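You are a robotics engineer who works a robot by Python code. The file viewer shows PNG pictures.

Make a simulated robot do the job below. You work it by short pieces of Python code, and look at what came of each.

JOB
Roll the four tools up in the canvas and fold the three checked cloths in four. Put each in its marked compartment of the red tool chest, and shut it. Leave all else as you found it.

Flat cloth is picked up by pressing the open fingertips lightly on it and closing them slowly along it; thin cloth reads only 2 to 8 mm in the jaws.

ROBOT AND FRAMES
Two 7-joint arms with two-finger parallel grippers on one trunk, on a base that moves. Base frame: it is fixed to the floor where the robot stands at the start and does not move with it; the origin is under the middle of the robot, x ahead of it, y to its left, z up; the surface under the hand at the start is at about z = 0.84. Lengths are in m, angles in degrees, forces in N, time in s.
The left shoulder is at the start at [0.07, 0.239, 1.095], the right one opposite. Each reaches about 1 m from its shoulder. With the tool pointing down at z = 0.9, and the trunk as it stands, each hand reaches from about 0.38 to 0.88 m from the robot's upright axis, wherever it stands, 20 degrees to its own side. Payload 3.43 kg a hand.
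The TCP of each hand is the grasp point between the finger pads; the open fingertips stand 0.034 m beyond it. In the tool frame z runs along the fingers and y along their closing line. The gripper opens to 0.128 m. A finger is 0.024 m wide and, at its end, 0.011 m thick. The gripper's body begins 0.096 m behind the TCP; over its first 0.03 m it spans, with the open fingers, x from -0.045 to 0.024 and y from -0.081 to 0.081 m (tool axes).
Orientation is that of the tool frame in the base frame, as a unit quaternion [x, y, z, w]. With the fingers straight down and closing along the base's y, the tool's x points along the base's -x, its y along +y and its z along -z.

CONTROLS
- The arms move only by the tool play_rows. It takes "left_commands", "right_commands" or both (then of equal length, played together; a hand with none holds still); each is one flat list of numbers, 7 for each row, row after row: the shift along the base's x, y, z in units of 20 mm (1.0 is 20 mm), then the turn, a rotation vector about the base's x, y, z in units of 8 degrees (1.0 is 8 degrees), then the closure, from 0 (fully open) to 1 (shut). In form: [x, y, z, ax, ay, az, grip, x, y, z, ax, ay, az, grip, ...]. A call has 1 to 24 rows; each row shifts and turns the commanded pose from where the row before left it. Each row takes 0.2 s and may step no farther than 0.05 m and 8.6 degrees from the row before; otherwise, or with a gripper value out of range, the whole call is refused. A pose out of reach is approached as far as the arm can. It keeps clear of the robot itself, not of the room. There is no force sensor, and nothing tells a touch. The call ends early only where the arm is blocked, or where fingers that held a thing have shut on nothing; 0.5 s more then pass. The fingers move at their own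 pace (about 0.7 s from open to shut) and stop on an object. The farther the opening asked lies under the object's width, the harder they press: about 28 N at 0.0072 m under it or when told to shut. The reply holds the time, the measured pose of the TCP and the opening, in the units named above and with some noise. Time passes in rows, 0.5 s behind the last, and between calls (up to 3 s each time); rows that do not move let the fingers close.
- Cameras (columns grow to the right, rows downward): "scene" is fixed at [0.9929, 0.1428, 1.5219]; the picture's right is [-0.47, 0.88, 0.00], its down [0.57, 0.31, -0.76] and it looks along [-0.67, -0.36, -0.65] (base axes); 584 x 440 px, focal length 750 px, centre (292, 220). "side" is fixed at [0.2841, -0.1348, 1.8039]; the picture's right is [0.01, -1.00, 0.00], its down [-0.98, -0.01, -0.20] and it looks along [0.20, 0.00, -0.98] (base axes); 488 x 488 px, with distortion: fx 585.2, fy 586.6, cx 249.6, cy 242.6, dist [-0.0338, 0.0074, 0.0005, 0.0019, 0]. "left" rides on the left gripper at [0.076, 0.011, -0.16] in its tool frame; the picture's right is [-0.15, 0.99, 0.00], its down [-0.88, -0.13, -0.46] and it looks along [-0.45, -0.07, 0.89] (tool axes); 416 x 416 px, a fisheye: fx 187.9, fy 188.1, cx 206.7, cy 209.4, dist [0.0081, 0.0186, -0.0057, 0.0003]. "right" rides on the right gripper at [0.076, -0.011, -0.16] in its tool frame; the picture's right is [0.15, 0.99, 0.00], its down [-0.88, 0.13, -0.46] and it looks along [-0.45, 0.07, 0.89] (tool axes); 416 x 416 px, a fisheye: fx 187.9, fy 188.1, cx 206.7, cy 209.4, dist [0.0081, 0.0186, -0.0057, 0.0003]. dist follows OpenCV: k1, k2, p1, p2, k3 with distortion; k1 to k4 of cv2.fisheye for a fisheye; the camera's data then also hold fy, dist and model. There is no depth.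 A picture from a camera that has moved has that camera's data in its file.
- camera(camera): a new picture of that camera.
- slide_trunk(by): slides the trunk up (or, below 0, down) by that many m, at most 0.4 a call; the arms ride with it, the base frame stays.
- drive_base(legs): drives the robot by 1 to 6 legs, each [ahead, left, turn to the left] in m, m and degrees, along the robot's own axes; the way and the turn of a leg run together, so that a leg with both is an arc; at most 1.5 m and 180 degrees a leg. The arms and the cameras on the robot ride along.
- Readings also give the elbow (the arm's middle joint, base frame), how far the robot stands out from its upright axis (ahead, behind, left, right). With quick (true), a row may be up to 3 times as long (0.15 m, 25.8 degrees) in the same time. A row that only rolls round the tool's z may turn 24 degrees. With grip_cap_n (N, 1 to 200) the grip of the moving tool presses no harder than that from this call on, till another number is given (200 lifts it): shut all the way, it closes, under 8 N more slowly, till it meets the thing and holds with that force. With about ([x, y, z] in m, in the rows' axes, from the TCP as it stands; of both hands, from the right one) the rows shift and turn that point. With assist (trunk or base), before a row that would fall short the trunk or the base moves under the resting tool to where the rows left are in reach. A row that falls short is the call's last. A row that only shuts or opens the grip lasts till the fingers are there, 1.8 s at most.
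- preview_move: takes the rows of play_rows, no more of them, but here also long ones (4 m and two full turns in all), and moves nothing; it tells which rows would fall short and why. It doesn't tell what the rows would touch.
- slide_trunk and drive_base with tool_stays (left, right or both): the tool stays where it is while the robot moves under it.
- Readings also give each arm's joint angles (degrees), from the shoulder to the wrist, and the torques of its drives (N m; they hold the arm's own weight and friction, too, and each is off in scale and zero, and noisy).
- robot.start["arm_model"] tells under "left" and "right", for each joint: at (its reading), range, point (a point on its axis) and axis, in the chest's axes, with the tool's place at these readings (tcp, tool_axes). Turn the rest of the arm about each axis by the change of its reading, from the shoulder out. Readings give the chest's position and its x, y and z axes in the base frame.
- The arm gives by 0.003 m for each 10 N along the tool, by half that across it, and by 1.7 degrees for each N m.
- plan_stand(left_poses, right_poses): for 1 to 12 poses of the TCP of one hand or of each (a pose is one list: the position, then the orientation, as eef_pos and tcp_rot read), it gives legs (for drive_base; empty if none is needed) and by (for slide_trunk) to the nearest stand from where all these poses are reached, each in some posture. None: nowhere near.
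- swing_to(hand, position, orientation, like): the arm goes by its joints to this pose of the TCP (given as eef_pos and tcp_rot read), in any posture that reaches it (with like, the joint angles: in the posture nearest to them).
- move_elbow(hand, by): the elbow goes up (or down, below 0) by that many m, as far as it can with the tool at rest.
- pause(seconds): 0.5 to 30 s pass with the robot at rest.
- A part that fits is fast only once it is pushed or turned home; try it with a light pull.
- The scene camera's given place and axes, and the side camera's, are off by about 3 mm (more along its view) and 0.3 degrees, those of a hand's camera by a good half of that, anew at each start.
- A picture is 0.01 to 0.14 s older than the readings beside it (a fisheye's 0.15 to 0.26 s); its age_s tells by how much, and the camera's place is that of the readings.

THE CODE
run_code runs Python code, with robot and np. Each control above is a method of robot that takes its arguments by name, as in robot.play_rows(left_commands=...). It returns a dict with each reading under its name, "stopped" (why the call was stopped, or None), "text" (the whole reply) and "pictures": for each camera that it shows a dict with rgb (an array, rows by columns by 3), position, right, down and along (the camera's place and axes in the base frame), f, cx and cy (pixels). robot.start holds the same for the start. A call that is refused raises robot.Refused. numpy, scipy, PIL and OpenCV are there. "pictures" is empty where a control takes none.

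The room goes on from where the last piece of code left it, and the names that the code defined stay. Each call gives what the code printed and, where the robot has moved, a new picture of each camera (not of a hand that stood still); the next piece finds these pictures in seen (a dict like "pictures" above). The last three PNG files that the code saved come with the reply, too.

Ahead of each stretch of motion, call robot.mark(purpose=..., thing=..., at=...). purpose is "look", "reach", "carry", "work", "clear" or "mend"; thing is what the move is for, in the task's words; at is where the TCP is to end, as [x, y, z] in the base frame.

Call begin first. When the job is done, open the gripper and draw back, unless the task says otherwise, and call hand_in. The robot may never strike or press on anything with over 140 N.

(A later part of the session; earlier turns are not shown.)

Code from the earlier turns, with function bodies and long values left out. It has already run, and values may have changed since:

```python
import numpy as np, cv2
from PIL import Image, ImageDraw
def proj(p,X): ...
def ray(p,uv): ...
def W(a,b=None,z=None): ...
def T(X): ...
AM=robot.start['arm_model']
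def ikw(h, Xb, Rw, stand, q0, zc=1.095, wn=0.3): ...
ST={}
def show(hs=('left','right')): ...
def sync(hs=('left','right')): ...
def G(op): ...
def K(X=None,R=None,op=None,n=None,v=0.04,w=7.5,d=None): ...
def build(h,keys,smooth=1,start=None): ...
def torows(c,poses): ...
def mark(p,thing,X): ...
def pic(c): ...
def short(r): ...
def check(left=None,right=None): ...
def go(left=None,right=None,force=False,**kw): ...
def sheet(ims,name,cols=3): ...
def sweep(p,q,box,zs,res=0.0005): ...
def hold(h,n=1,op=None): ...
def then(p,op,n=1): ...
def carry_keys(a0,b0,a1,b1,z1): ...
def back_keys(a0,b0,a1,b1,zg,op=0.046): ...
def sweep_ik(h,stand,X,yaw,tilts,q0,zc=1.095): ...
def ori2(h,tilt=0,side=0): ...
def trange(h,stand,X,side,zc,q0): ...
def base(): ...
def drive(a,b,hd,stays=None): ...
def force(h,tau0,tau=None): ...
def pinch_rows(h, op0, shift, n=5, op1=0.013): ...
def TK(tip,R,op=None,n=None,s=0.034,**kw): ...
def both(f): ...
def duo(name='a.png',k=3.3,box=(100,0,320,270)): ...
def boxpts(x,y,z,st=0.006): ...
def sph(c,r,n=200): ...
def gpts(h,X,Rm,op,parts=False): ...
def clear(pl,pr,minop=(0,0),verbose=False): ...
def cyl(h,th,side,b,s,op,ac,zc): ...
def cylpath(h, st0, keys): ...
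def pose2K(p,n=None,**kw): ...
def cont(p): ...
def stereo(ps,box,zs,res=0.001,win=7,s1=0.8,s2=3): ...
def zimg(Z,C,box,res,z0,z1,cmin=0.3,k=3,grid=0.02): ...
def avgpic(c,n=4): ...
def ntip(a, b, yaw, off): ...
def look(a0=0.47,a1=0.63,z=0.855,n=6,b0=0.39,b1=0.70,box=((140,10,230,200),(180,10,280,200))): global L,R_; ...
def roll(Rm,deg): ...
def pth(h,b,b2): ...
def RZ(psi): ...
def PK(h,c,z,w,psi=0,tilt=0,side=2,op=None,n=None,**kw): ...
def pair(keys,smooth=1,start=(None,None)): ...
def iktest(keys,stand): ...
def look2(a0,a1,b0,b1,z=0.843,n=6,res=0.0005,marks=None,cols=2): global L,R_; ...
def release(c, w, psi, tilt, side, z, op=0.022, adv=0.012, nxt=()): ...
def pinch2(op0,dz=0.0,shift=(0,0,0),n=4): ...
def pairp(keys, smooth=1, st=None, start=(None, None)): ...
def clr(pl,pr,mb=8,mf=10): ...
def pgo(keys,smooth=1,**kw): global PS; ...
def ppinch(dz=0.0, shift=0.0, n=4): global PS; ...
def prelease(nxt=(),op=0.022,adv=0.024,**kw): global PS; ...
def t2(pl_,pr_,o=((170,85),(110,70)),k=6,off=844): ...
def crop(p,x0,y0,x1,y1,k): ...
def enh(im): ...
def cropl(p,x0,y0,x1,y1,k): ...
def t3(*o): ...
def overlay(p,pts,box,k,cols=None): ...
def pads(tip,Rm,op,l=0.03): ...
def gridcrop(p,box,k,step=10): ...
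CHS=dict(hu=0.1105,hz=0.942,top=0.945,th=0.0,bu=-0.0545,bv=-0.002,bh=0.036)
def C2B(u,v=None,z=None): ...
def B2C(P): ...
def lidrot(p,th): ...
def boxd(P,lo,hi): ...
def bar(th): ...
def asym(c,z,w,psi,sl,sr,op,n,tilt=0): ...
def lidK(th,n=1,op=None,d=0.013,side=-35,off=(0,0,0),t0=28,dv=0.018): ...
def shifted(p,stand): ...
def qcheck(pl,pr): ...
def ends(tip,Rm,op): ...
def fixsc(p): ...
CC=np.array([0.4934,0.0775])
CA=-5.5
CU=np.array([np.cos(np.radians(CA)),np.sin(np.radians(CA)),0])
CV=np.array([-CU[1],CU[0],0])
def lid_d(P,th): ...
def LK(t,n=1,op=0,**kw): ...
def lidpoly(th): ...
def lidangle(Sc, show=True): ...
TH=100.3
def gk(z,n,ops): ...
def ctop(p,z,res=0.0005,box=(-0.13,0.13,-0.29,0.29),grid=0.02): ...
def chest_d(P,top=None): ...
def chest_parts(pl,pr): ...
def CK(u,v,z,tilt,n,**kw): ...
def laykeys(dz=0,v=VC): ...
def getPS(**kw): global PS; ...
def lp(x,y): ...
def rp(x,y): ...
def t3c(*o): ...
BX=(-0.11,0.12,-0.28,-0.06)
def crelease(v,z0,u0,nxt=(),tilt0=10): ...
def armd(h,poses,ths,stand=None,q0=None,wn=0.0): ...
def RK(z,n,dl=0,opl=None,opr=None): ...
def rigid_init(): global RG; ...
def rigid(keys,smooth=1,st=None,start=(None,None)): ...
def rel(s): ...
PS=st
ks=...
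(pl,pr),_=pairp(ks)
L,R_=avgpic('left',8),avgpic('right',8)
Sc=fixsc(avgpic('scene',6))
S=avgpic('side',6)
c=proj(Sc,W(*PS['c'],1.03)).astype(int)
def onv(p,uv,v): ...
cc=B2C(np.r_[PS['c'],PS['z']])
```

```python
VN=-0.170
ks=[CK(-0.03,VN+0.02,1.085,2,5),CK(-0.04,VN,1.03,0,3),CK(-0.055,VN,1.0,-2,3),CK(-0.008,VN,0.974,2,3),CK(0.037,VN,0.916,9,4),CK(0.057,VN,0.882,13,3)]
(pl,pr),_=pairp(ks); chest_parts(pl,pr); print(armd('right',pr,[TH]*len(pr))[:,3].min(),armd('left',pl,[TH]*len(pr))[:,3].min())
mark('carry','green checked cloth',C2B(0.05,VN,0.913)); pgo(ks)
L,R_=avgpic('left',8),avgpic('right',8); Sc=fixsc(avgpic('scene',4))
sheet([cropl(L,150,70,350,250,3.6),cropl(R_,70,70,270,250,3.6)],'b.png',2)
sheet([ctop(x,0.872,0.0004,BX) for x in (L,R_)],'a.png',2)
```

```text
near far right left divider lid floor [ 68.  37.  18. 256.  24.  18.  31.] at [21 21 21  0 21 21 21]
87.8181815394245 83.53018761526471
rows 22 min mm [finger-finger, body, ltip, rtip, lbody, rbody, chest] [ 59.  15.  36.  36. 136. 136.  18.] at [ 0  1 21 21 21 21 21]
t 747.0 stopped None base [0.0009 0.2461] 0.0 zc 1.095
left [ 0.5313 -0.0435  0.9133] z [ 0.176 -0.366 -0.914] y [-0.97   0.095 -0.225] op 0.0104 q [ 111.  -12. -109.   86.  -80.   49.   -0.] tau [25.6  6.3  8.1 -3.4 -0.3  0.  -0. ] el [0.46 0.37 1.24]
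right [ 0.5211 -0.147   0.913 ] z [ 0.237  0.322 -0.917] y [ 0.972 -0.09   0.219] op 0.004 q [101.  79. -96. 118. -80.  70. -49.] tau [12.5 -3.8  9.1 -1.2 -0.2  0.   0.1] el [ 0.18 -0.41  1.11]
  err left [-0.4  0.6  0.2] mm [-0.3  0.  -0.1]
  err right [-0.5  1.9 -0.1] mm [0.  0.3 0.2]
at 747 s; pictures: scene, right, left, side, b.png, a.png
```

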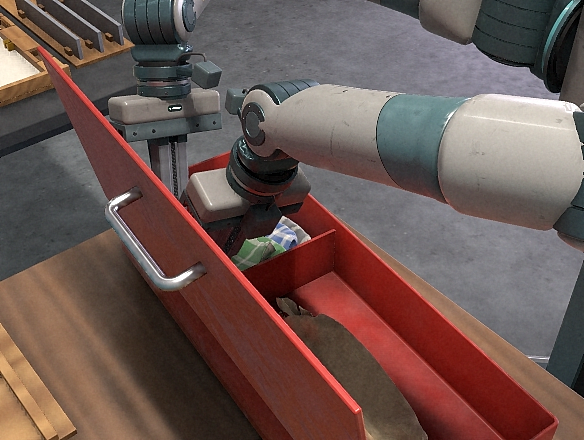

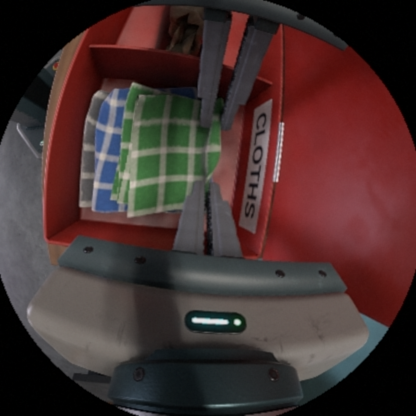

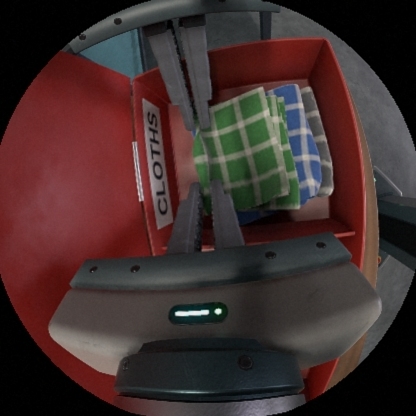

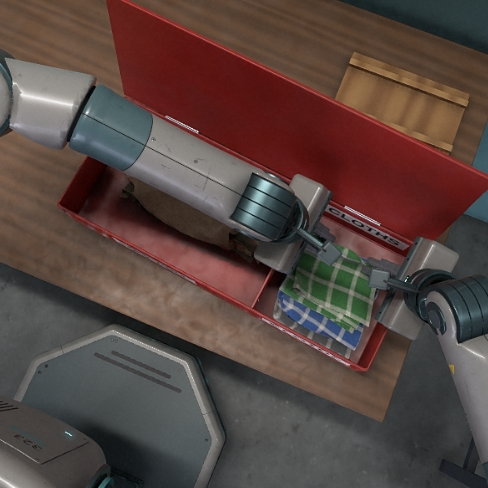

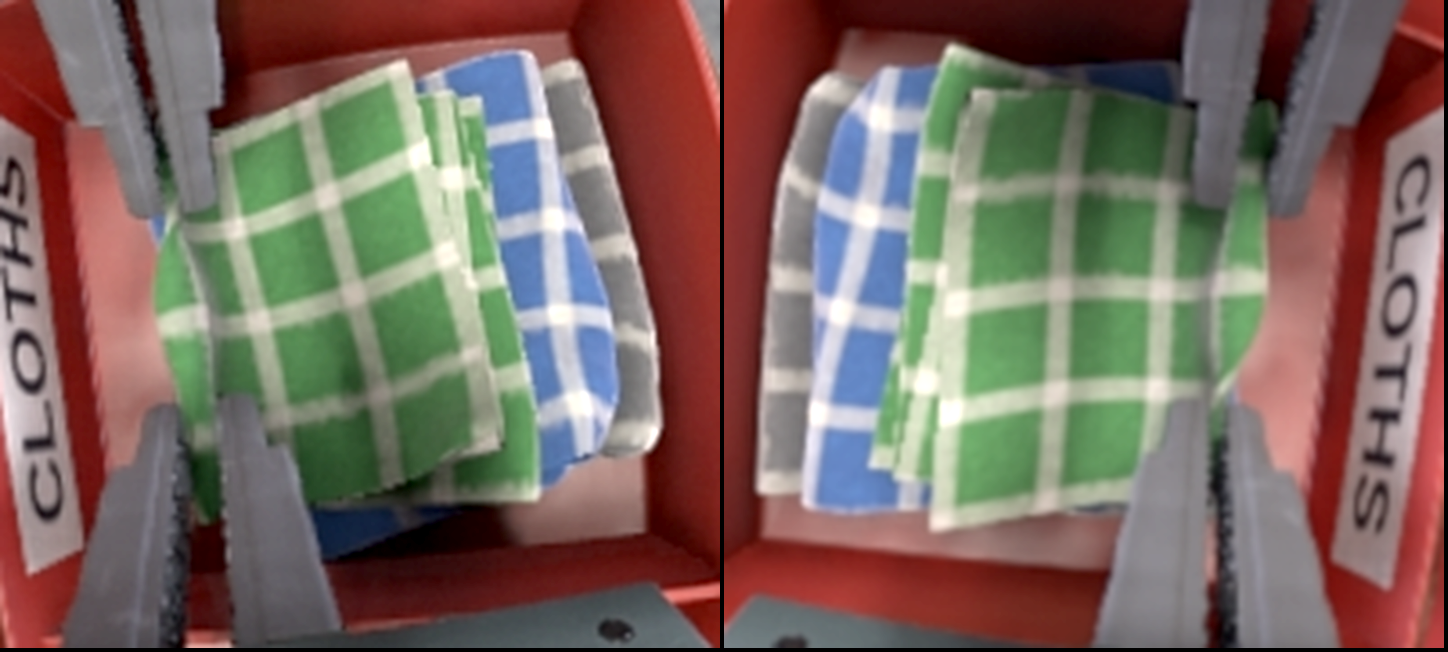

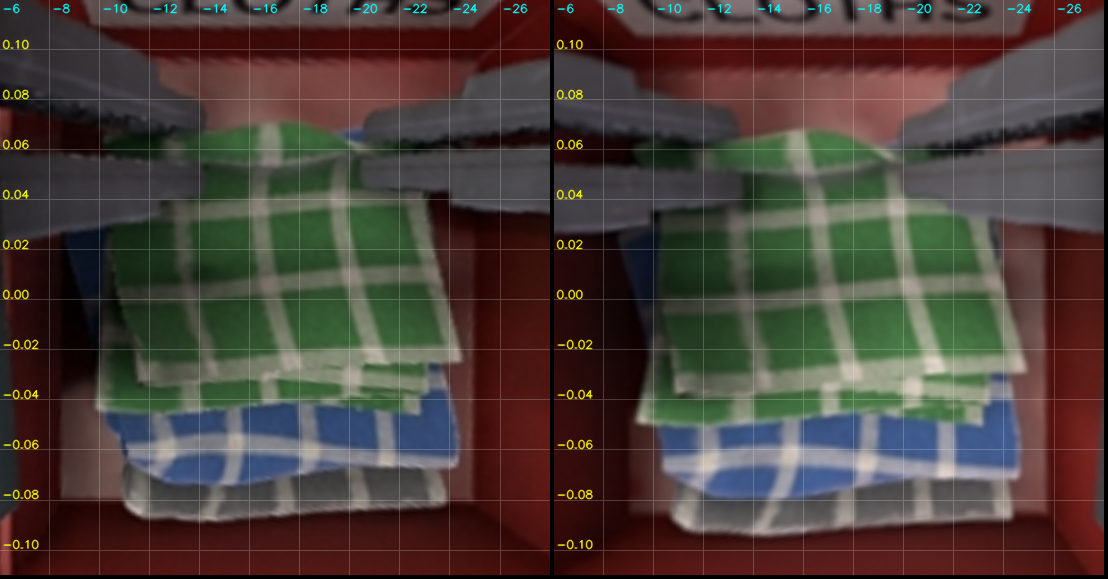

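```python
a,st=pairp([CK(0.060,VN,0.882,13,3,op=0.026)],smooth=0)
b,st=pairp([CK(0.069,VN,0.895,17,2),CK(0.066,VN,0.925,17,1),CK(0.03,VN,0.985,12,2)],st=st,start=(cont(a[0]),cont(a[1])))
pl,pr=a[0]+b[0],a[1]+b[1]; chest_parts(pl,pr)
mark('clear','green checked cloth',C2B(0.023,VN,1.016)); go(pl,pr); PS=st
L,R_=avgpic('left',8),avgpic('right',8); Sc=fixsc(avgpic('scene',6)); S=avgpic('side',6)
sheet([ctop(x,0.872,0.0004,BX) for x in (L,R_,S)],'a.png',3)
sheet([cropl(L,130,80,310,260,3.6),cropl(R_,110,80,290,260,3.6)],'b.png',2)
```

```text
near far right left divider lid floor [ 69.  14.  17. 300.  23.  15.  28.] at [0 5 2 1 2 2 2]
t 750.0 stopped None base [0.0009 0.2461] 0.0 zc 1.095
left [ 0.5047 -0.0389  1.0165] z [ 0.164 -0.36  -0.918] y [-0.973  0.092 -0.21 ] op 0.0255 q [ 118.  -10. -100.   86.  -72.   57.   -2.] tau [24.5  8.2  8.8 -4.6 -0.3 -0.5 -0. ] el [0.44 0.38 1.29]
right [ 0.4951 -0.1426  1.0161] z [ 0.23   0.322 -0.918] y [ 0.973 -0.091  0.212] op 0.026 q [109.  79. -88. 119. -72.  84. -45.] tau [12.  -7.1  9.1 -1.1  0.2 -0.3  0. ] el [ 0.18 -0.4   1.13]
  err left [-0.7  2.7  0.2] mm [-0.1 -0.1  0.1]
  err right [-0.2  3.7 -0.2] mm [-0.  -0.2  0.1]
at 750 s; pictures: scene, right, left, side, a.png, b.png
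```

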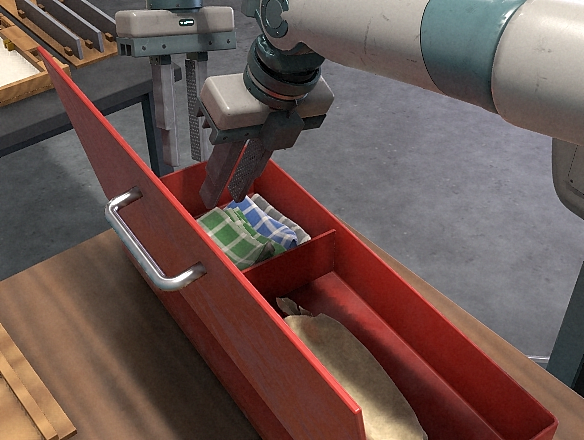

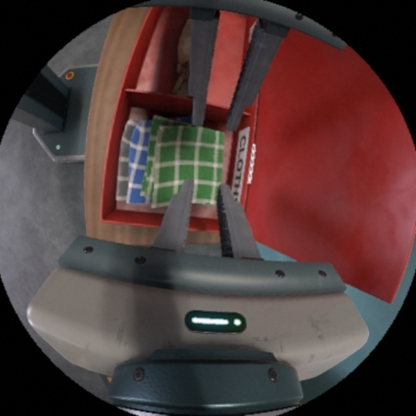

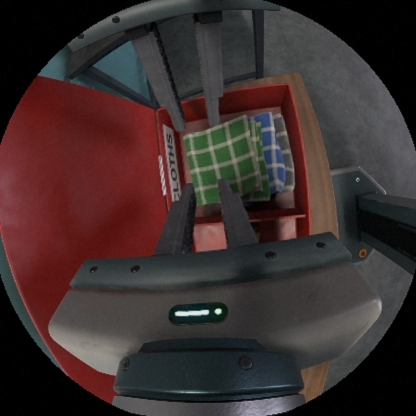

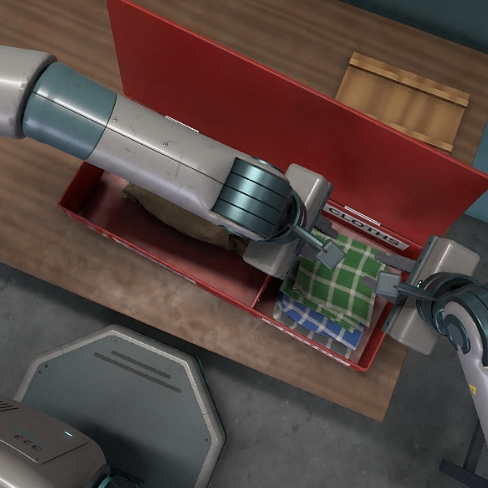

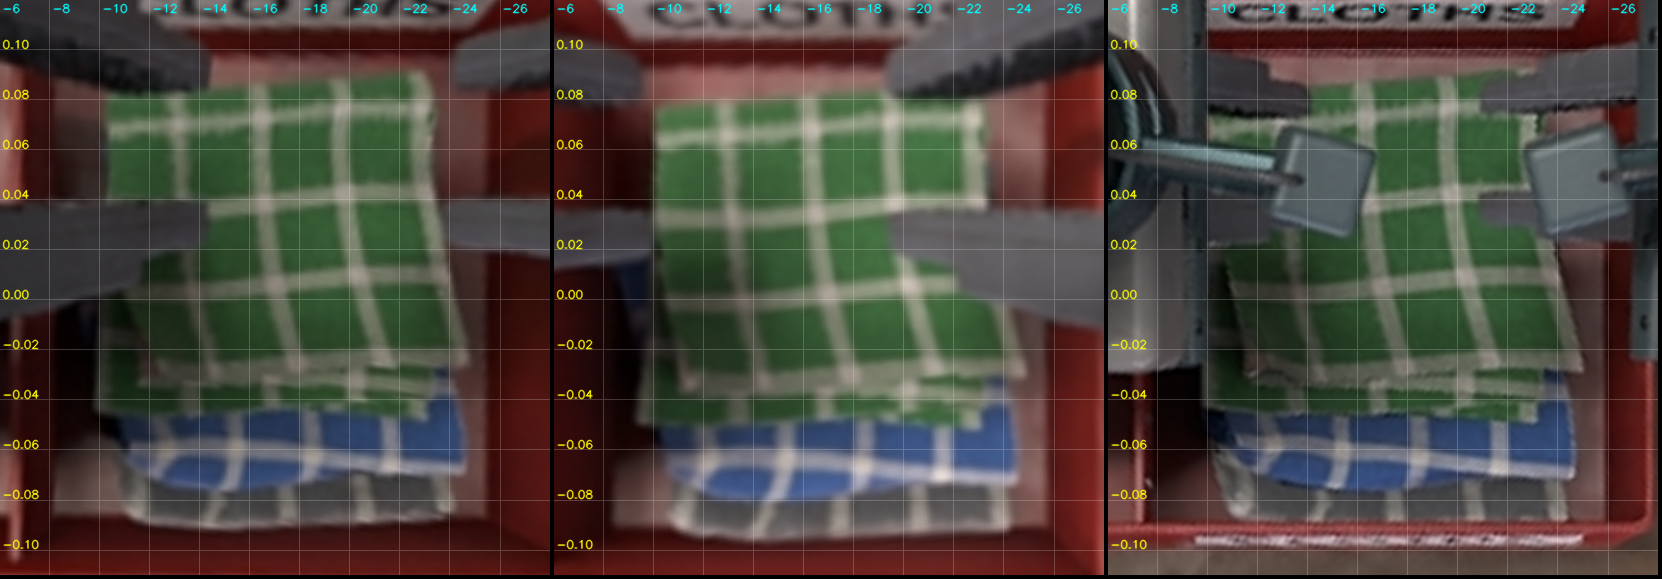

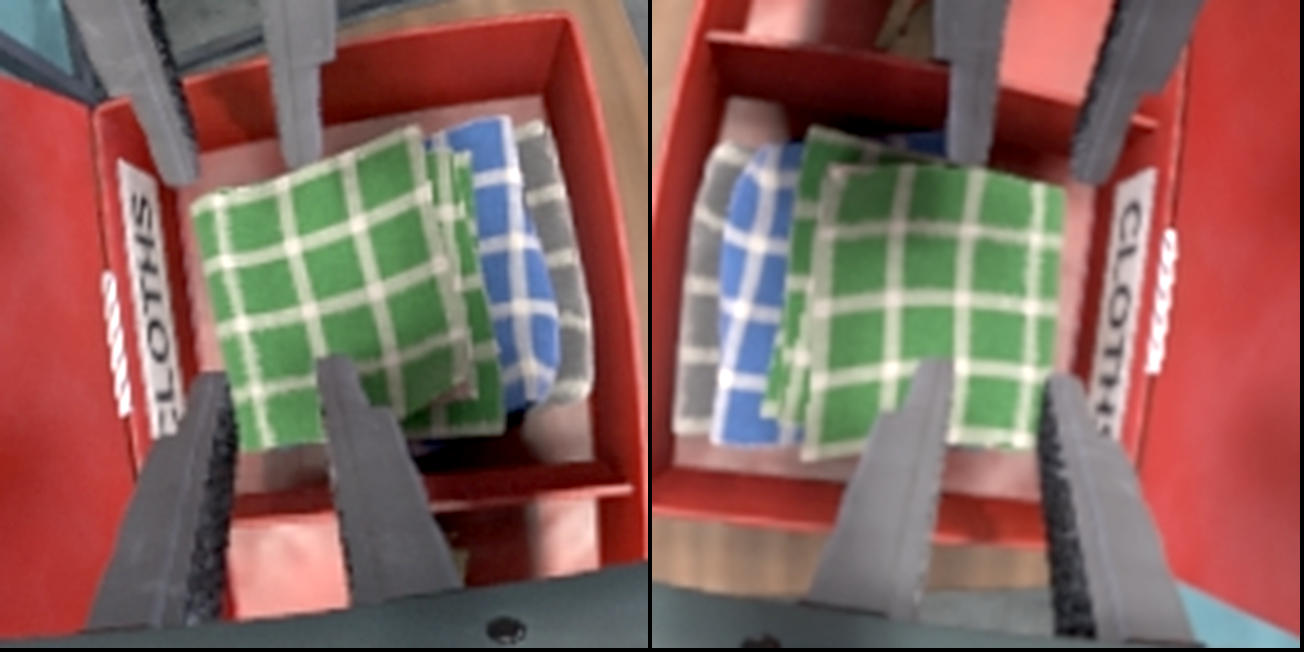

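```python
print(CHS,CC,CA,TH)
show()
Sc=fixsc(pic('scene')); Sd=pic('side')
Image.fromarray(Sc['rgb']).resize((1168,880),Image.LANCZOS).save('a.png'); Image.fromarray(Sd['rgb']).resize((976,976),Image.LANCZOS).save('b.png')
```

```text
{'hu': 0.112, 'hz': 0.932, 'top': 0.935, 'th': 0.0, 'bu': -0.0548, 'bv': 0.0, 'bh': 0.0355} [0.4934 0.0775] -5.5 100.3
t 750.0 stopped None base [0.0009 0.2461] 0.0 zc 1.095
left [ 0.5047 -0.0389  1.0165] z [ 0.164 -0.36  -0.918] y [-0.973  0.092 -0.21 ] op 0.0255 q [ 118.  -10. -100.   86.  -72.   57.   -2.] tau [24.5  8.2  8.8 -4.6 -0.3 -0.5 -0. ] el [0.44 0.38 1.29]
right [ 0.4951 -0.1426  1.0161] z [ 0.23   0.322 -0.918] y [ 0.973 -0.091  0.212] op 0.026 q [109.  79. -88. 119. -72.  84. -45.] tau [12.  -7.1  9.1 -1.1  0.2 -0.3  0. ] el [ 0.18 -0.4   1.13]
at 750 s; pictures: a.png, b.png
```

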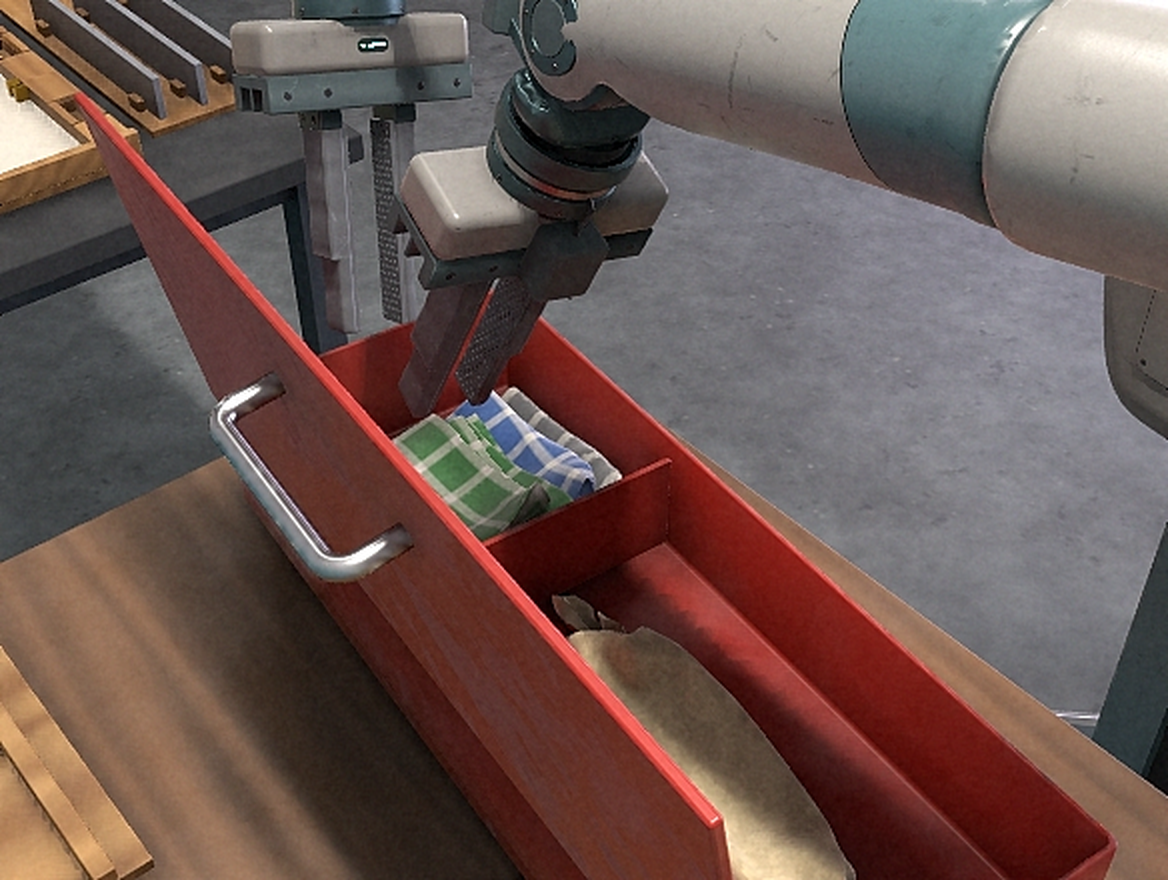

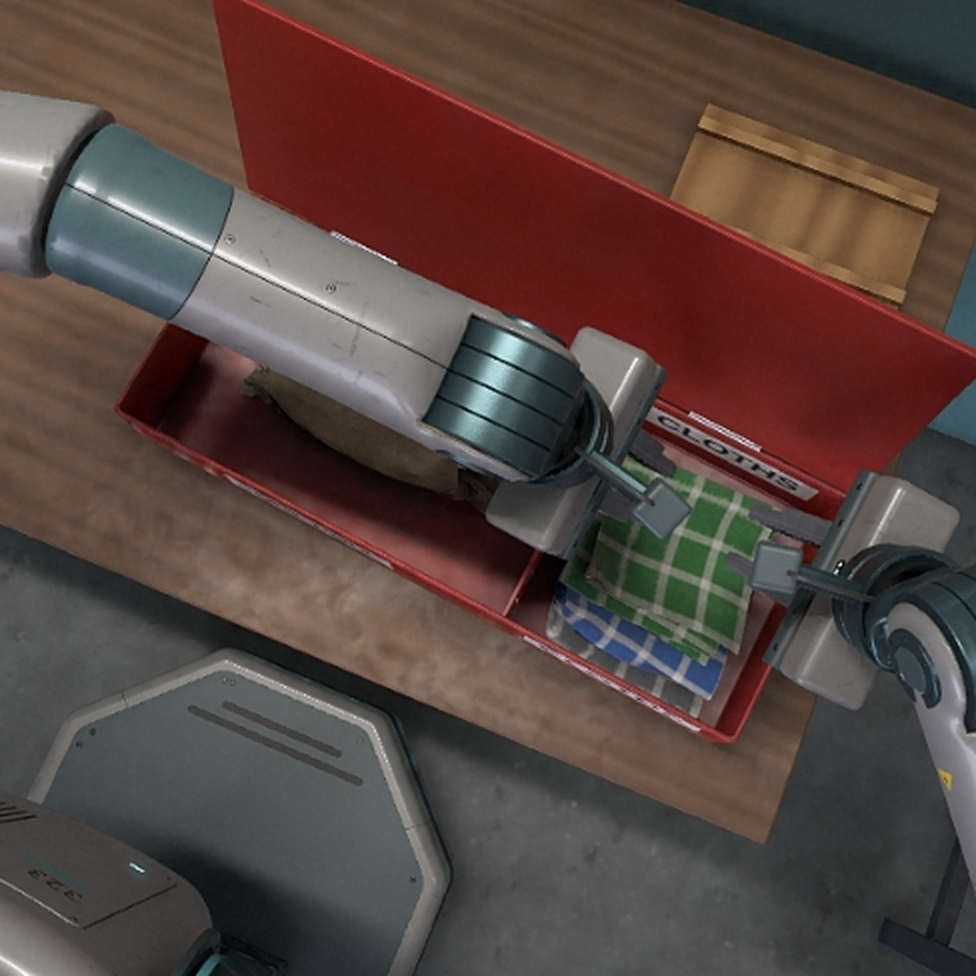

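```python
s=open('/workdir/runs/start0/lib.py').read()
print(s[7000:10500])
print([bar(t).round(3) for t in (0,30,60,90,100.3)])
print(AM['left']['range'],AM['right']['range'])
def LH(h,th,s0,s1,t0,t1=-10,n=1,op=0,d=0.015,dv=0.008,off=(0,0,0)):
    tilt=np.interp(th,[0,90,100.3],[t0,t1+5,t1]); side=s0+(s1-s0)*min(1,th/100); Rm=RZ(CA)@ori2(h,tilt,side)
    return TK(bar(th)+dv*CV+d*T(Rm[:,2])+np.array(off),Rm,op,n)
print(LH('left',100.3,20,20,18))
```

```text
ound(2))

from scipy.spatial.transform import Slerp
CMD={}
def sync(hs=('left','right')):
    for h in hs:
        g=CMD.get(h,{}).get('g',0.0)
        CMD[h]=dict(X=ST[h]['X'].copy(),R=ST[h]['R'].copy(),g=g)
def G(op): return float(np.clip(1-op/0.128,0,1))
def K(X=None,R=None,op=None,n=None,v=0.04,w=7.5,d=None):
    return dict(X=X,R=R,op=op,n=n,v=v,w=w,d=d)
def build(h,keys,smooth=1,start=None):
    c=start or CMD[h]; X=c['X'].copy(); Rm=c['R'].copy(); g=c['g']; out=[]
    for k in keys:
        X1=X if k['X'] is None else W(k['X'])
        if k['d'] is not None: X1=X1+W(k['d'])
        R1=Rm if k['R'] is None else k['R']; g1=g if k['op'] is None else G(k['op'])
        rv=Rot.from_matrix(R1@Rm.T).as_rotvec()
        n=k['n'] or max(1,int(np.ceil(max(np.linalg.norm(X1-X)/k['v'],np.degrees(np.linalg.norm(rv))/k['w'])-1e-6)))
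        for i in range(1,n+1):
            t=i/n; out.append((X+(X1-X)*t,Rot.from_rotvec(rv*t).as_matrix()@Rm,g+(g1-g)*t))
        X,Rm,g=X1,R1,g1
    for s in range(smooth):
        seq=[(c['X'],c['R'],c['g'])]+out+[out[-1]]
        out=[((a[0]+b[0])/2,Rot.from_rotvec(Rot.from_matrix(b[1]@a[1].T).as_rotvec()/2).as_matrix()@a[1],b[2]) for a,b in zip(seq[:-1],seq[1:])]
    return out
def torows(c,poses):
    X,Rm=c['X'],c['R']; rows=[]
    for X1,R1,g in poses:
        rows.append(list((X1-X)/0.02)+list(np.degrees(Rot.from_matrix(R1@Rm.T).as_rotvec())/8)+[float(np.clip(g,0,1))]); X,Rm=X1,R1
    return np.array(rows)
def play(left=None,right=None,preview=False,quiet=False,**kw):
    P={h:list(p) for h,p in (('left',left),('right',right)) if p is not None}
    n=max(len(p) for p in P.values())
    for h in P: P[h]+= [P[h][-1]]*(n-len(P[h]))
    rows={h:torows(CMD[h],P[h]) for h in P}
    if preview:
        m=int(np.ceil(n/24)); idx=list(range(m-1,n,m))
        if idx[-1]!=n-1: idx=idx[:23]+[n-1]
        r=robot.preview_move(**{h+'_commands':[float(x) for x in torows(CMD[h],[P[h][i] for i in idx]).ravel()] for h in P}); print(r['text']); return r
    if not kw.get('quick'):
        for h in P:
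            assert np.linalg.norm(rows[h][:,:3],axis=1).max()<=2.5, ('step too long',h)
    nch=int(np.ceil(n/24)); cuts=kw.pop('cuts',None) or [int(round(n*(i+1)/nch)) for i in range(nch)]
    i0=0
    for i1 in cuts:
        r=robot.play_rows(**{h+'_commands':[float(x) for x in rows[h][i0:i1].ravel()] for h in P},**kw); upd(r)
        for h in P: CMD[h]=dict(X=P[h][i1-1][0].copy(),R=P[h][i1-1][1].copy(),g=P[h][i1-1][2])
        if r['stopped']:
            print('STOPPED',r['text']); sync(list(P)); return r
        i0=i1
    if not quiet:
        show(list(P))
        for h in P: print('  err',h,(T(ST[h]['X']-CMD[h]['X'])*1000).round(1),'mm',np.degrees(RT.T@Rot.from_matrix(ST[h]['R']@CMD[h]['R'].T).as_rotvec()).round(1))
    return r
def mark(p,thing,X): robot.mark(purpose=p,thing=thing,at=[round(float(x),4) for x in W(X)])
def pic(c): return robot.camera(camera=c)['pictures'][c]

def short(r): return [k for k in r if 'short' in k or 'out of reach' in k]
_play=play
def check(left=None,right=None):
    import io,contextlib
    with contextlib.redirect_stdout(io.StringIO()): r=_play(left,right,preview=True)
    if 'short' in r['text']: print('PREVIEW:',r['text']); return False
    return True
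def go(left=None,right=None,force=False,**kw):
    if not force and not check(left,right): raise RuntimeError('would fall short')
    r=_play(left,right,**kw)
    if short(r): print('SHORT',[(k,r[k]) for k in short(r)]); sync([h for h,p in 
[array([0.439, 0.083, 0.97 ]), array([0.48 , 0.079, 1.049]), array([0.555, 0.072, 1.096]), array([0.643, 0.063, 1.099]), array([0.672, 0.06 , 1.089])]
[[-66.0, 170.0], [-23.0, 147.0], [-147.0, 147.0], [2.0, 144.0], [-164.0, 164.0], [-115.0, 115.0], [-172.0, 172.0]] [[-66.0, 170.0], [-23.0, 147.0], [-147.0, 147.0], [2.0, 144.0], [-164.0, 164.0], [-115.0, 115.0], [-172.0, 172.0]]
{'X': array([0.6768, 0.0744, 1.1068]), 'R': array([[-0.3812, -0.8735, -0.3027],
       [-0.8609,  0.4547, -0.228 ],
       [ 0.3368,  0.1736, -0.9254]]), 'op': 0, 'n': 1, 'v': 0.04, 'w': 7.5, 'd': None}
at 750 s; pictures: none, as the robot has not moved
```

```python
def toP(k): return (W(k['X']),k['R'],G(k['op'] or 0))
ths=[100.3,90,80,70,60,50,40,30,20,10,0]
res=[]
st0=base()
import itertools
for h in ('left','right'):
    for s0,s1,t0,t1 in itertools.product((-15,0,10,20,30),(-30,-15,0,15,25),(10,20,30),(-10,)):
        # approach first
        ks=[LH(h,100.3,s0,s1,t0,t1,op=0.023,d=-0.10)]+[LH(h,t,s0,s1,t0,t1) for t in ths]
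        P=[toP(k) for k in ks]
        q=ST[h]['q'].copy(); es=[]; qs=[]
        for X,Rm,g in P:
            q,e,el=ikw(h,T(X),Rm,st0,q,wn=0.0); es.append(e); qs.append(q)
            if e>0.003: break
        if max(es)<0.003:
            qs=np.array(qs); rg=np.array(AM[h]['range']); mg=np.minimum(qs-rg[:,0],rg[:,1]-qs).min(0)
            res.append((h,s0,s1,t0,t1,mg.min().round(0),mg.round(0)))
res.sort(key=lambda r:-r[5])
for h in ('left','right'):
    rr=[r for r in res if r[0]==h]; print(h,len(rr))
    for r in rr[:14]: print(r)
```

```text
left 0
right 12
('right', -15, 15, 10, -10, np.float64(5.0), array([ 26.,  41.,  18.,  13.,  98.,   5., 112.]))
('right', -15, 15, 20, -10, np.float64(5.0), array([ 23.,  38.,  16.,   7.,  88.,   5., 112.]))
('right', -15, 25, 10, -10, np.float64(5.0), array([ 45.,  51.,  41.,  13.,  90.,   5., 120.]))
('right', -15, 25, 20, -10, np.float64(5.0), array([ 43.,  49.,  40.,   7.,  83.,   5., 120.]))
('right', 0, 15, 10, -10, np.float64(5.0), array([ 27.,  41.,  18.,   9.,  93.,   5., 112.]))
('right', 0, 25, 10, -10, np.float64(5.0), array([ 47.,  51.,  45.,   9.,  87.,   5., 120.]))
('right', 10, 15, 10, -10, np.float64(5.0), array([ 28.,  41.,  18.,   7.,  90.,   5., 112.]))
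('right', 10, 25, 10, -10, np.float64(5.0), array([ 49.,  51.,  47.,   7.,  85.,   5., 120.]))
('right', 20, 15, 10, -10, np.float64(5.0), array([ 29.,  41.,  19.,   5.,  89.,   5., 112.]))
('right', 20, 25, 10, -10, np.float64(5.0), array([ 52.,  51.,  50.,   5.,  84.,   5., 120.]))
('right', 30, 15, 10, -10, np.float64(5.0), array([ 32.,  41.,  19.,   5.,  89.,   5., 112.]))
('right', 30, 25, 10, -10, np.float64(5.0), array([ 53.,  51.,  52.,   5.,  84.,   5., 120.]))
at 750 s; pictures: none, as the robot has not moved
```

```python
np.set_printoptions(linewidth=200,suppress=True)
sync()
def plan(s0,s1,t0,t1=-10,dv=0.0):
    kw=dict(dv=dv)
    pre=LH('right',100.3,s0,s1,t0,t1,op=0.023,d=-0.085,**kw)
    return pre,[LH('right',100.3,s0,s1,t0,t1,op=0.023,n=4,**kw)],[LH('right',t,s0,s1,t0,t1,**kw) for t in np.linspace(100.3,0,15)[1:]]
for s0,s1,t0 in ((0,25,10),(0,30,10),(-10,25,12),(-15,25,15),(0,15,10),(10,35,10),(0,35,10)):
    pre,k1,k2=plan(s0,s1,t0)
    up=K(np.array([0.50,-0.14,1.20]),None,0.023,5)
    p=build('right',[up,dict(pre,n=7)]+k1+k2,0)
    thl=[100.3]*(len(p)-14)+list(np.linspace(100.3,0,15)[1:])
    o=armd('right',p,thl)
    print((s0,s1,t0),qcheck(None,p),'min',o[:,1:4].min(0).round(0),'err',o[:,4].max().round(1),'q6max',np.abs(o[:,13]).max().round(0),'q4',o[:,11].max().round(0))
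print(o.round(0))
```

```text
(0, 25, 10) row 11, 12, 13, 14, 15 (row 11: the arm would meet the other arm; shor min [ 7. 34. 79.] err 0.1 q6max 110.0 q4 135.0
(0, 30, 10) row 11, 12, 13, 14, 15 (row 11: the arm would meet the other arm; shor min [ 7. 28. 71.] err 0.1 q6max 107.0 q4 135.0
(-10, 25, 12) row 11, 12, 13, 14, 15 (row 11: the arm would meet the other arm; shor min [ 7. 34. 79.] err 0.1 q6max 110.0 q4 134.0
(-15, 25, 15) row 11, 12, 13, 14, 15 (row 11: the arm would meet the other arm; shor min [ 7. 34. 79.] err 0.1 q6max 110.0 q4 135.0
(0, 15, 10) row 11, 12, 13, 14, 15 (row 11: the arm would meet the other arm; shor min [  7.  47. 114.] err 0.1 q6max 110.0 q4 135.0
(10, 35, 10) row 11, 12, 13, 14, 15 (row 11: the arm would meet the other arm; shor min [ 4. 22. 62.] err 0.0 q6max 104.0 q4 138.0
(0, 35, 10) row 11, 12, 13, 14, 15 (row 11: the arm would meet the other arm; shor min [ 4. 22. 62.] err 0.0 q6max 104.0 q4 135.0
[[ 100.   71.   68.  152.    0.  186. -402. 1146.  111.   77.  -86.  115.  -69.   87.  -45.]
 [ 100.   77.   77.  174.    0.  197. -397. 1159.  114.   75.  -84.  112.  -67.   91.  -44.]
 [ 100.   83.   98.  199.    0.  208. -390. 1174.  117.   72.  -83.  109.  -65.   95.  -43.]
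 [ 100.   89.  127.  227.    0.  219. -383. 1191.  120.   70.  -81.  105.  -63.   99.  -43.]
 [ 100.   95.  159.  256.    0.  230. -373. 1209.  123.   67.  -80.  100.  -61.  103.  -42.]
 [ 100.   72.  143.  235.    0.  255. -359. 1216.  121.   63.  -81.   96.  -60.  102.  -42.]
 [ 100.   49.  130.  216.    0.  280. -343. 1221.  119.   59.  -82.   91.  -59.  101.  -42.]
 [ 100.   27.  115.  195.    0.  306. -325. 1225.  117.   55.  -82.   85.  -57.  100.  -43.]
 [ 100.    6.  104.  173.    0.  331. -304. 1228.  115.   51.  -83.   79.  -55.  100.  -44.]
 [ 100.    5.   98.  153.    0.  356. -280. 1230.  114.   46.  -83.   72.  -53.  101.  -45.]
 [ 100.    4.   95.  134.    0.  381. -252. 1230.  112.   42.  -83.   64.  -52.  102.  -47.]
 [ 100.   15.   96.  115.    0.  406. -219. 1231.  111.   36.  -83.   54.  -50.  104.  -49.]
 [ 100.   13.   76.  103.    0.  406. -226. 1219.  109.   37.  -83.   59.  -50.  100.  -47.]
 [ 100.    7.   57.   90.    0.  406. -230. 1209.  108.   38.  -84.   63.  -50.   97.  -46.]
 [ 100.    7.   38.   76.    0.  407. -233. 1198.  106.   38.  -84.   67.  -51.   94.  -44.]
 [ 100.    7.   22.   62.    0.  409. -235. 1189.  104.   39.  -84.   70.  -51.   91.  -43.]
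 [  93.   14.   29.   69.    0.  395. -250. 1198.  106.   41.  -85.   78.  -54.   89.  -40.]
 [  86.   15.   37.   74.    0.  384. -259. 1206.  108.   43.  -85.   84.  -56.   88.  -37.]
 [  79.   15.   46.   76.    0.  376. -266. 1214.  110.   44.  -86.   89.  -57.   88.  -33.]
 [  72.   14.   55.   80.    0.  368. -272. 1220.  112.   45.  -86.   94.  -58.   87.  -30.]
 [  64.   13.   63.   86.    0.  361. -277. 1226.  113.   46.  -87.   99.  -59.   87.  -26.]
 [  57.   12.   72.   95.    0.  355. -281. 1231.  114.   47.  -87.  104.  -60.   87.  -23.]
 [  50.   11.   81.  106.    0.  351. -283. 1235.  116.   47.  -88.  109.  -62.   87.  -19.]
 [  43.   11.   90.  121.    0.  348. -284. 1239.  116.   47.  -88.  114.  -63.   86.  -16.]
 [  36.   12.   99.  139.    0.  347. -283. 1242.  117.   47.  -89.  118.  -65.   86.  -12.]
 [  29.   12.  108.  159.    0.  348. -281. 1244.  118.   47.  -90.  122.  -67.   86.   -8.]
 [  21.   13.  116.  181.    0.  351. -277. 1246.  118.   46.  -92.  126.  -69.   85.   -4.]
 [  14.   15.  125.  203.    0.  357. -270. 1248.  118.   45.  -93.  130.  -72.   85.    0.]
 [   7.   16.  133.  221.    0.  365. -261. 1248.  117.   43.  -95.  133.  -75.   85.    4.]
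 [   0.   18.  140.  227.    0.  376. -250. 1246.  116.   41.  -97.  135.  -78.   85.    8.]]
at 750 s; pictures: scene, side
```

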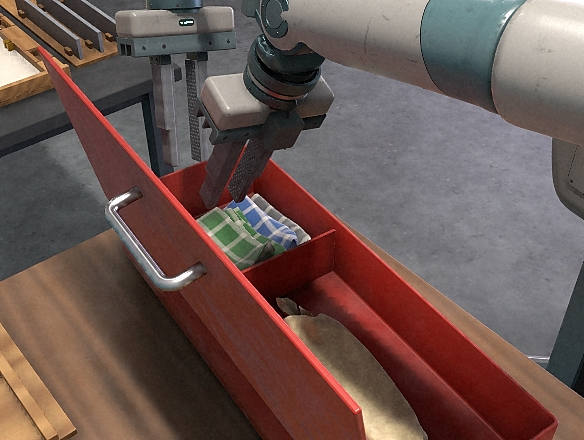

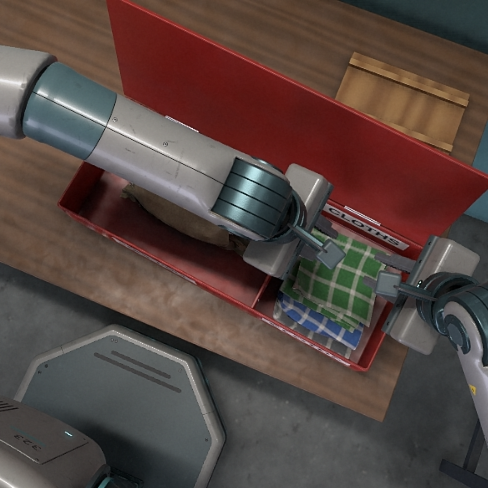

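```python
barline=lambda th: np.array([bar(th)-0.045*CV,bar(th)+0.045*CV])
Image.fromarray(overlay(Sc,[lidpoly(TH),barline(TH)],(0,0,584,440),2)).save('a.png')
S0,S1,T0=0,28,10
LKr=lambda t,n=1,op=0,**kw: LH('right',t,S0,S1,T0,-10,n,op,**dict(dict(dv=0.0),**kw))
pre=LKr(100.3,4,0.023,d=-0.10); print(pre['X'])
RL=RZ(CA)@ori2('left',12,20); RL2=ori2('left',12,5)
kl=[K(np.array([0.495,0.04,1.07]),RL,0.04,3),K(np.array([0.50,0.56,1.10]),RL2,0.09,13)]
kr=[K(np.array([0.50,-0.165,1.10]),None,0.023,3),K(np.array([0.555,-0.12,1.225]),RZ(CA)@ori2('right',0,26),0.023,6),dict(pre,n=6)]
pl=build('left',kl,2); pr=build('right',kr,3)
print(len(pl),len(pr)); clear(pl,pr)
o=armd('right',pr,[TH]*len(pr)); print(o.round(0))
o=armd('left',pl,[TH]*len(pl)); print(o.round(0))
print(qcheck(pl,pr))
k1=[LKr(100.3,4,0.023)]; k2=[LKr(t) for t in np.linspace(100.3,0,15)[1:]]
pr2=pr+build('right',k1+k2,0,dict(X=pr[-1][0],R=pr[-1][1],g=pr[-1][2]))
print(qcheck(pl,pr2))
```

```text
[ 0.6867 -0.0043  1.2057]
18 18
rows 18 min mm [finger-finger, body, ltip, rtip, lbody, rbody, chest] [ 66.  21. 140. 139. 245. 244.  26.] at [ 0  0  0  0  0  0 14]
[[ 100.   66.   63.  136.    0.  177. -405. 1135.  108.   79.  -88.  117.  -72.   84.  -45.]
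 [ 100.   67.   65.  142.    0.  179. -405. 1139.  110.   78.  -87.  116.  -70.   85.  -46.]
 [ 100.   70.   68.  155.    0.  183. -403. 1145.  112.   77.  -86.  114.  -69.   89.  -46.]
 [ 100.   72.   73.  170.    0.  190. -400. 1154.  114.   76.  -85.  110.  -67.   92.  -47.]
 [ 100.   72.   80.  181.    0.  203. -394. 1165.  115.   74.  -84.  107.  -65.   95.  -47.]
 [ 100.   69.   87.  188.    0.  219. -385. 1177.  116.   71.  -83.  102.  -63.   97.  -46.]
 [ 100.   65.   96.  195.    0.  237. -375. 1190.  117.   67.  -83.   98.  -61.  100.  -46.]
 [ 100.   62.  109.  205.    0.  254. -364. 1203.  118.   64.  -83.   93.  -59.  102.  -45.]
 [ 100.   58.  125.  216.    0.  270. -351. 1217.  119.   61.  -83.   88.  -57.  105.  -45.]
 [ 100.   55.  139.  222.    0.  287. -336. 1229.  120.   58.  -83.   83.  -55.  107.  -45.]
 [ 100.   49.  141.  215.    0.  305. -320. 1239.  120.   54.  -83.   78.  -54.  107.  -45.]
 [ 100.   38.  136.  200.    0.  325. -301. 1244.  119.   50.  -83.   74.  -54.  107.  -45.]
 [ 100.   29.  130.  184.    0.  346. -281. 1248.  118.   47.  -84.   70.  -54.  107.  -46.]
 [ 100.   27.  128.  168.    0.  367. -257. 1252.  117.   42.  -84.   64.  -54.  108.  -46.]
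 [ 100.   26.  126.  154.    0.  387. -230. 1255.  116.   38.  -85.   58.  -54.  108.  -48.]
 [ 100.   27.  126.  144.    0.  405. -203. 1257.  115.   34.  -85.   52.  -54.  109.  -49.]
 [ 100.   29.  127.  138.    0.  414. -185. 1258.  114.   31.  -86.   48.  -54.  110.  -51.]
 [ 100.   30.  128.  137.    0.  417. -181. 1258.  114.   30.  -86.   47.  -54.  110.  -51.]]
[[ 100.   65.   65.  136.    0.  437.  386. 1288.  118.   -9. -100.   86.  -72.   58.   -3.]
 [ 100.   70.   71.  146.    0.  436.  406. 1299.  119.   -7.  -99.   89.  -71.   58.   -3.]
 [ 100.   77.   80.  160.    0.  434.  433. 1311.  121.   -3.  -98.   93.  -70.   59.   -3.]
 [ 100.   82.   88.  172.    0.  431.  462. 1321.  122.    1.  -98.   96.  -69.   60.   -3.]
 [ 100.   86.   93.  180.    0.  428.  495. 1327.  123.    5.  -98.  100.  -69.   61.   -3.]
 [ 100.   88.   98.  185.    0.  423.  530. 1331.  124.   10.  -98.  104.  -68.   62.   -4.]
 [ 100.   90.  102.  191.    0.  416.  565. 1333.  125.   15.  -99.  108.  -68.   64.   -5.]
 [ 100.   92.  107.  196.    0.  406.  599. 1333.  126.   19.  -99.  111.  -68.   65.   -6.]
 [ 100.   94.  112.  201.    0.  395.  633. 1331.  126.   24. -100.  114.  -67.   67.   -8.]
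 [ 100.   96.  116.  207.    0.  381.  666. 1327.  127.   29. -101.  116.  -67.   69.  -10.]
 [ 100.   98.  122.  212.    0.  365.  697. 1321.  128.   34. -101.  118.  -66.   71.  -12.]
 [ 100.  101.  128.  222.    0.  347.  727. 1314.  129.   38. -102.  119.  -66.   74.  -15.]
 [ 100.  110.  141.  235.    0.  328.  755. 1305.  130.   43. -103.  120.  -66.   77.  -18.]
 [ 100.  132.  162.  252.    0.  309.  781. 1294.  131.   47. -104.  120.  -66.   80.  -22.]
 [ 100.  162.  188.  271.    0.  288.  804. 1282.  131.   52. -104.  120.  -66.   83.  -26.]
 [ 100.  196.  218.  293.    0.  268.  824. 1269.  132.   56. -105.  119.  -67.   86.  -30.]
 [ 100.  223.  242.  311.    0.  253.  837. 1259.  133.   59. -106.  118.  -68.   88.  -33.]
 [ 100.  233.  250.  317.    0.  249.  841. 1256.  133.   60. -106.  117.  -68.   89.  -34.]]
OK
OK
at 750 s; pictures: scene, side, a.png
```

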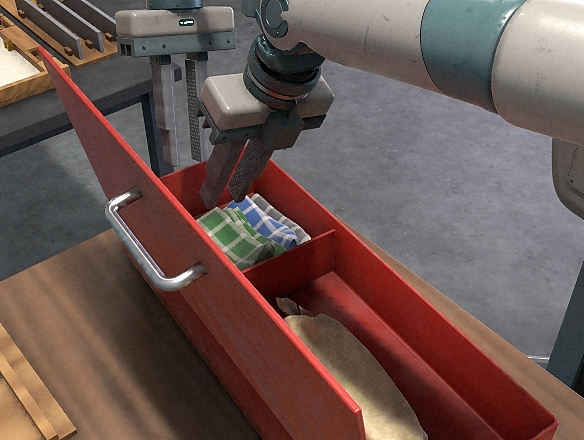

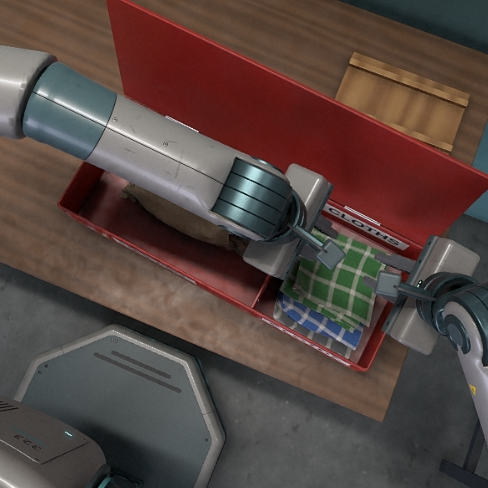

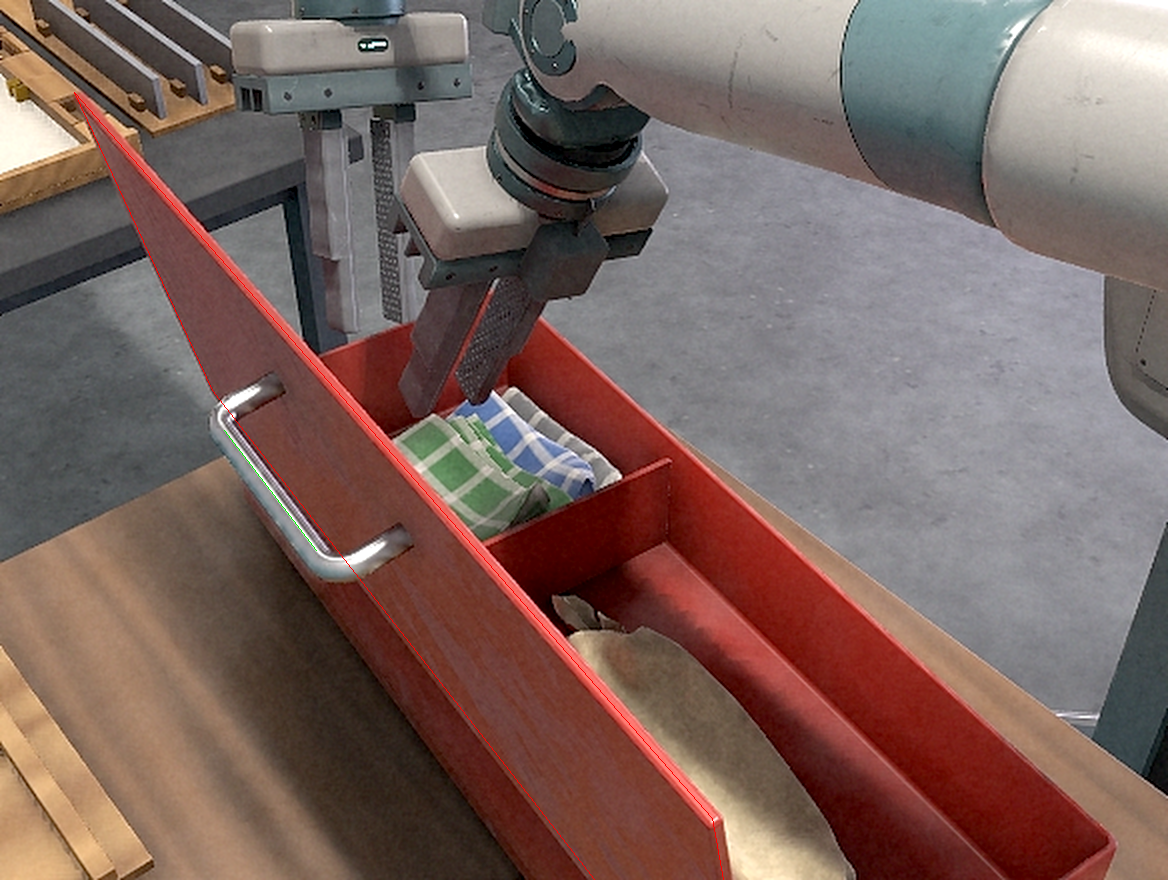

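```python
mark('reach','lid handle of the red tool chest',pre['X'])
r=go(pl,pr)
Sc=fixsc(pic('scene')); Sd=pic('side'); Rr=pic('right')
TH0=TH
tips=lambda k:[T(W(k['X'])+0.034*k['R'][:,2]+s*0.0115*k['R'][:,1]) for s in (1,-1)]
kg=LKr(100.3,4,0.023)
Image.fromarray(overlay(Rr,[lidpoly(TH)[:2],barline(TH),*tips(kg)],(100,120,316,336),4)).save('a.png')
Image.fromarray(overlay(Sd,[lidpoly(TH),barline(TH)],(0,0,488,488),2)).save('b.png')
```

```text
t 755.0 stopped None base [0.0009 0.2461] 0.0 zc 1.0947
left [0.4998 0.5596 1.0996] z [ 0.205 -0.087 -0.975] y [-0.979 -0.    -0.206] op 0.0895 q [ 135.   60. -107.  118.  -67.   89.  -33.] tau [ 16.5 -10.9   7.7  -3.7  -0.2  -0.4  -0.1] el [0.25 0.84 1.26]
right [ 0.6863 -0.0053  1.2065] z [-0.109  0.481 -0.87 ] y [ 0.979 -0.097 -0.177] op 0.023 q [116.  31. -87.  49. -52. 110. -50.] tau [26.8 -4.1  6.5 -0.2  0.7 -0.1  0. ] el [ 0.41 -0.19  1.26]
  err left [-0.2 -0.4 -0.4] mm [0.  0.1 0. ]
  err right [-0.4 -1.   0.8] mm [-0.1  0.2 -0.1]
at 755 s; pictures: scene, right, left, side, a.png, b.png
```

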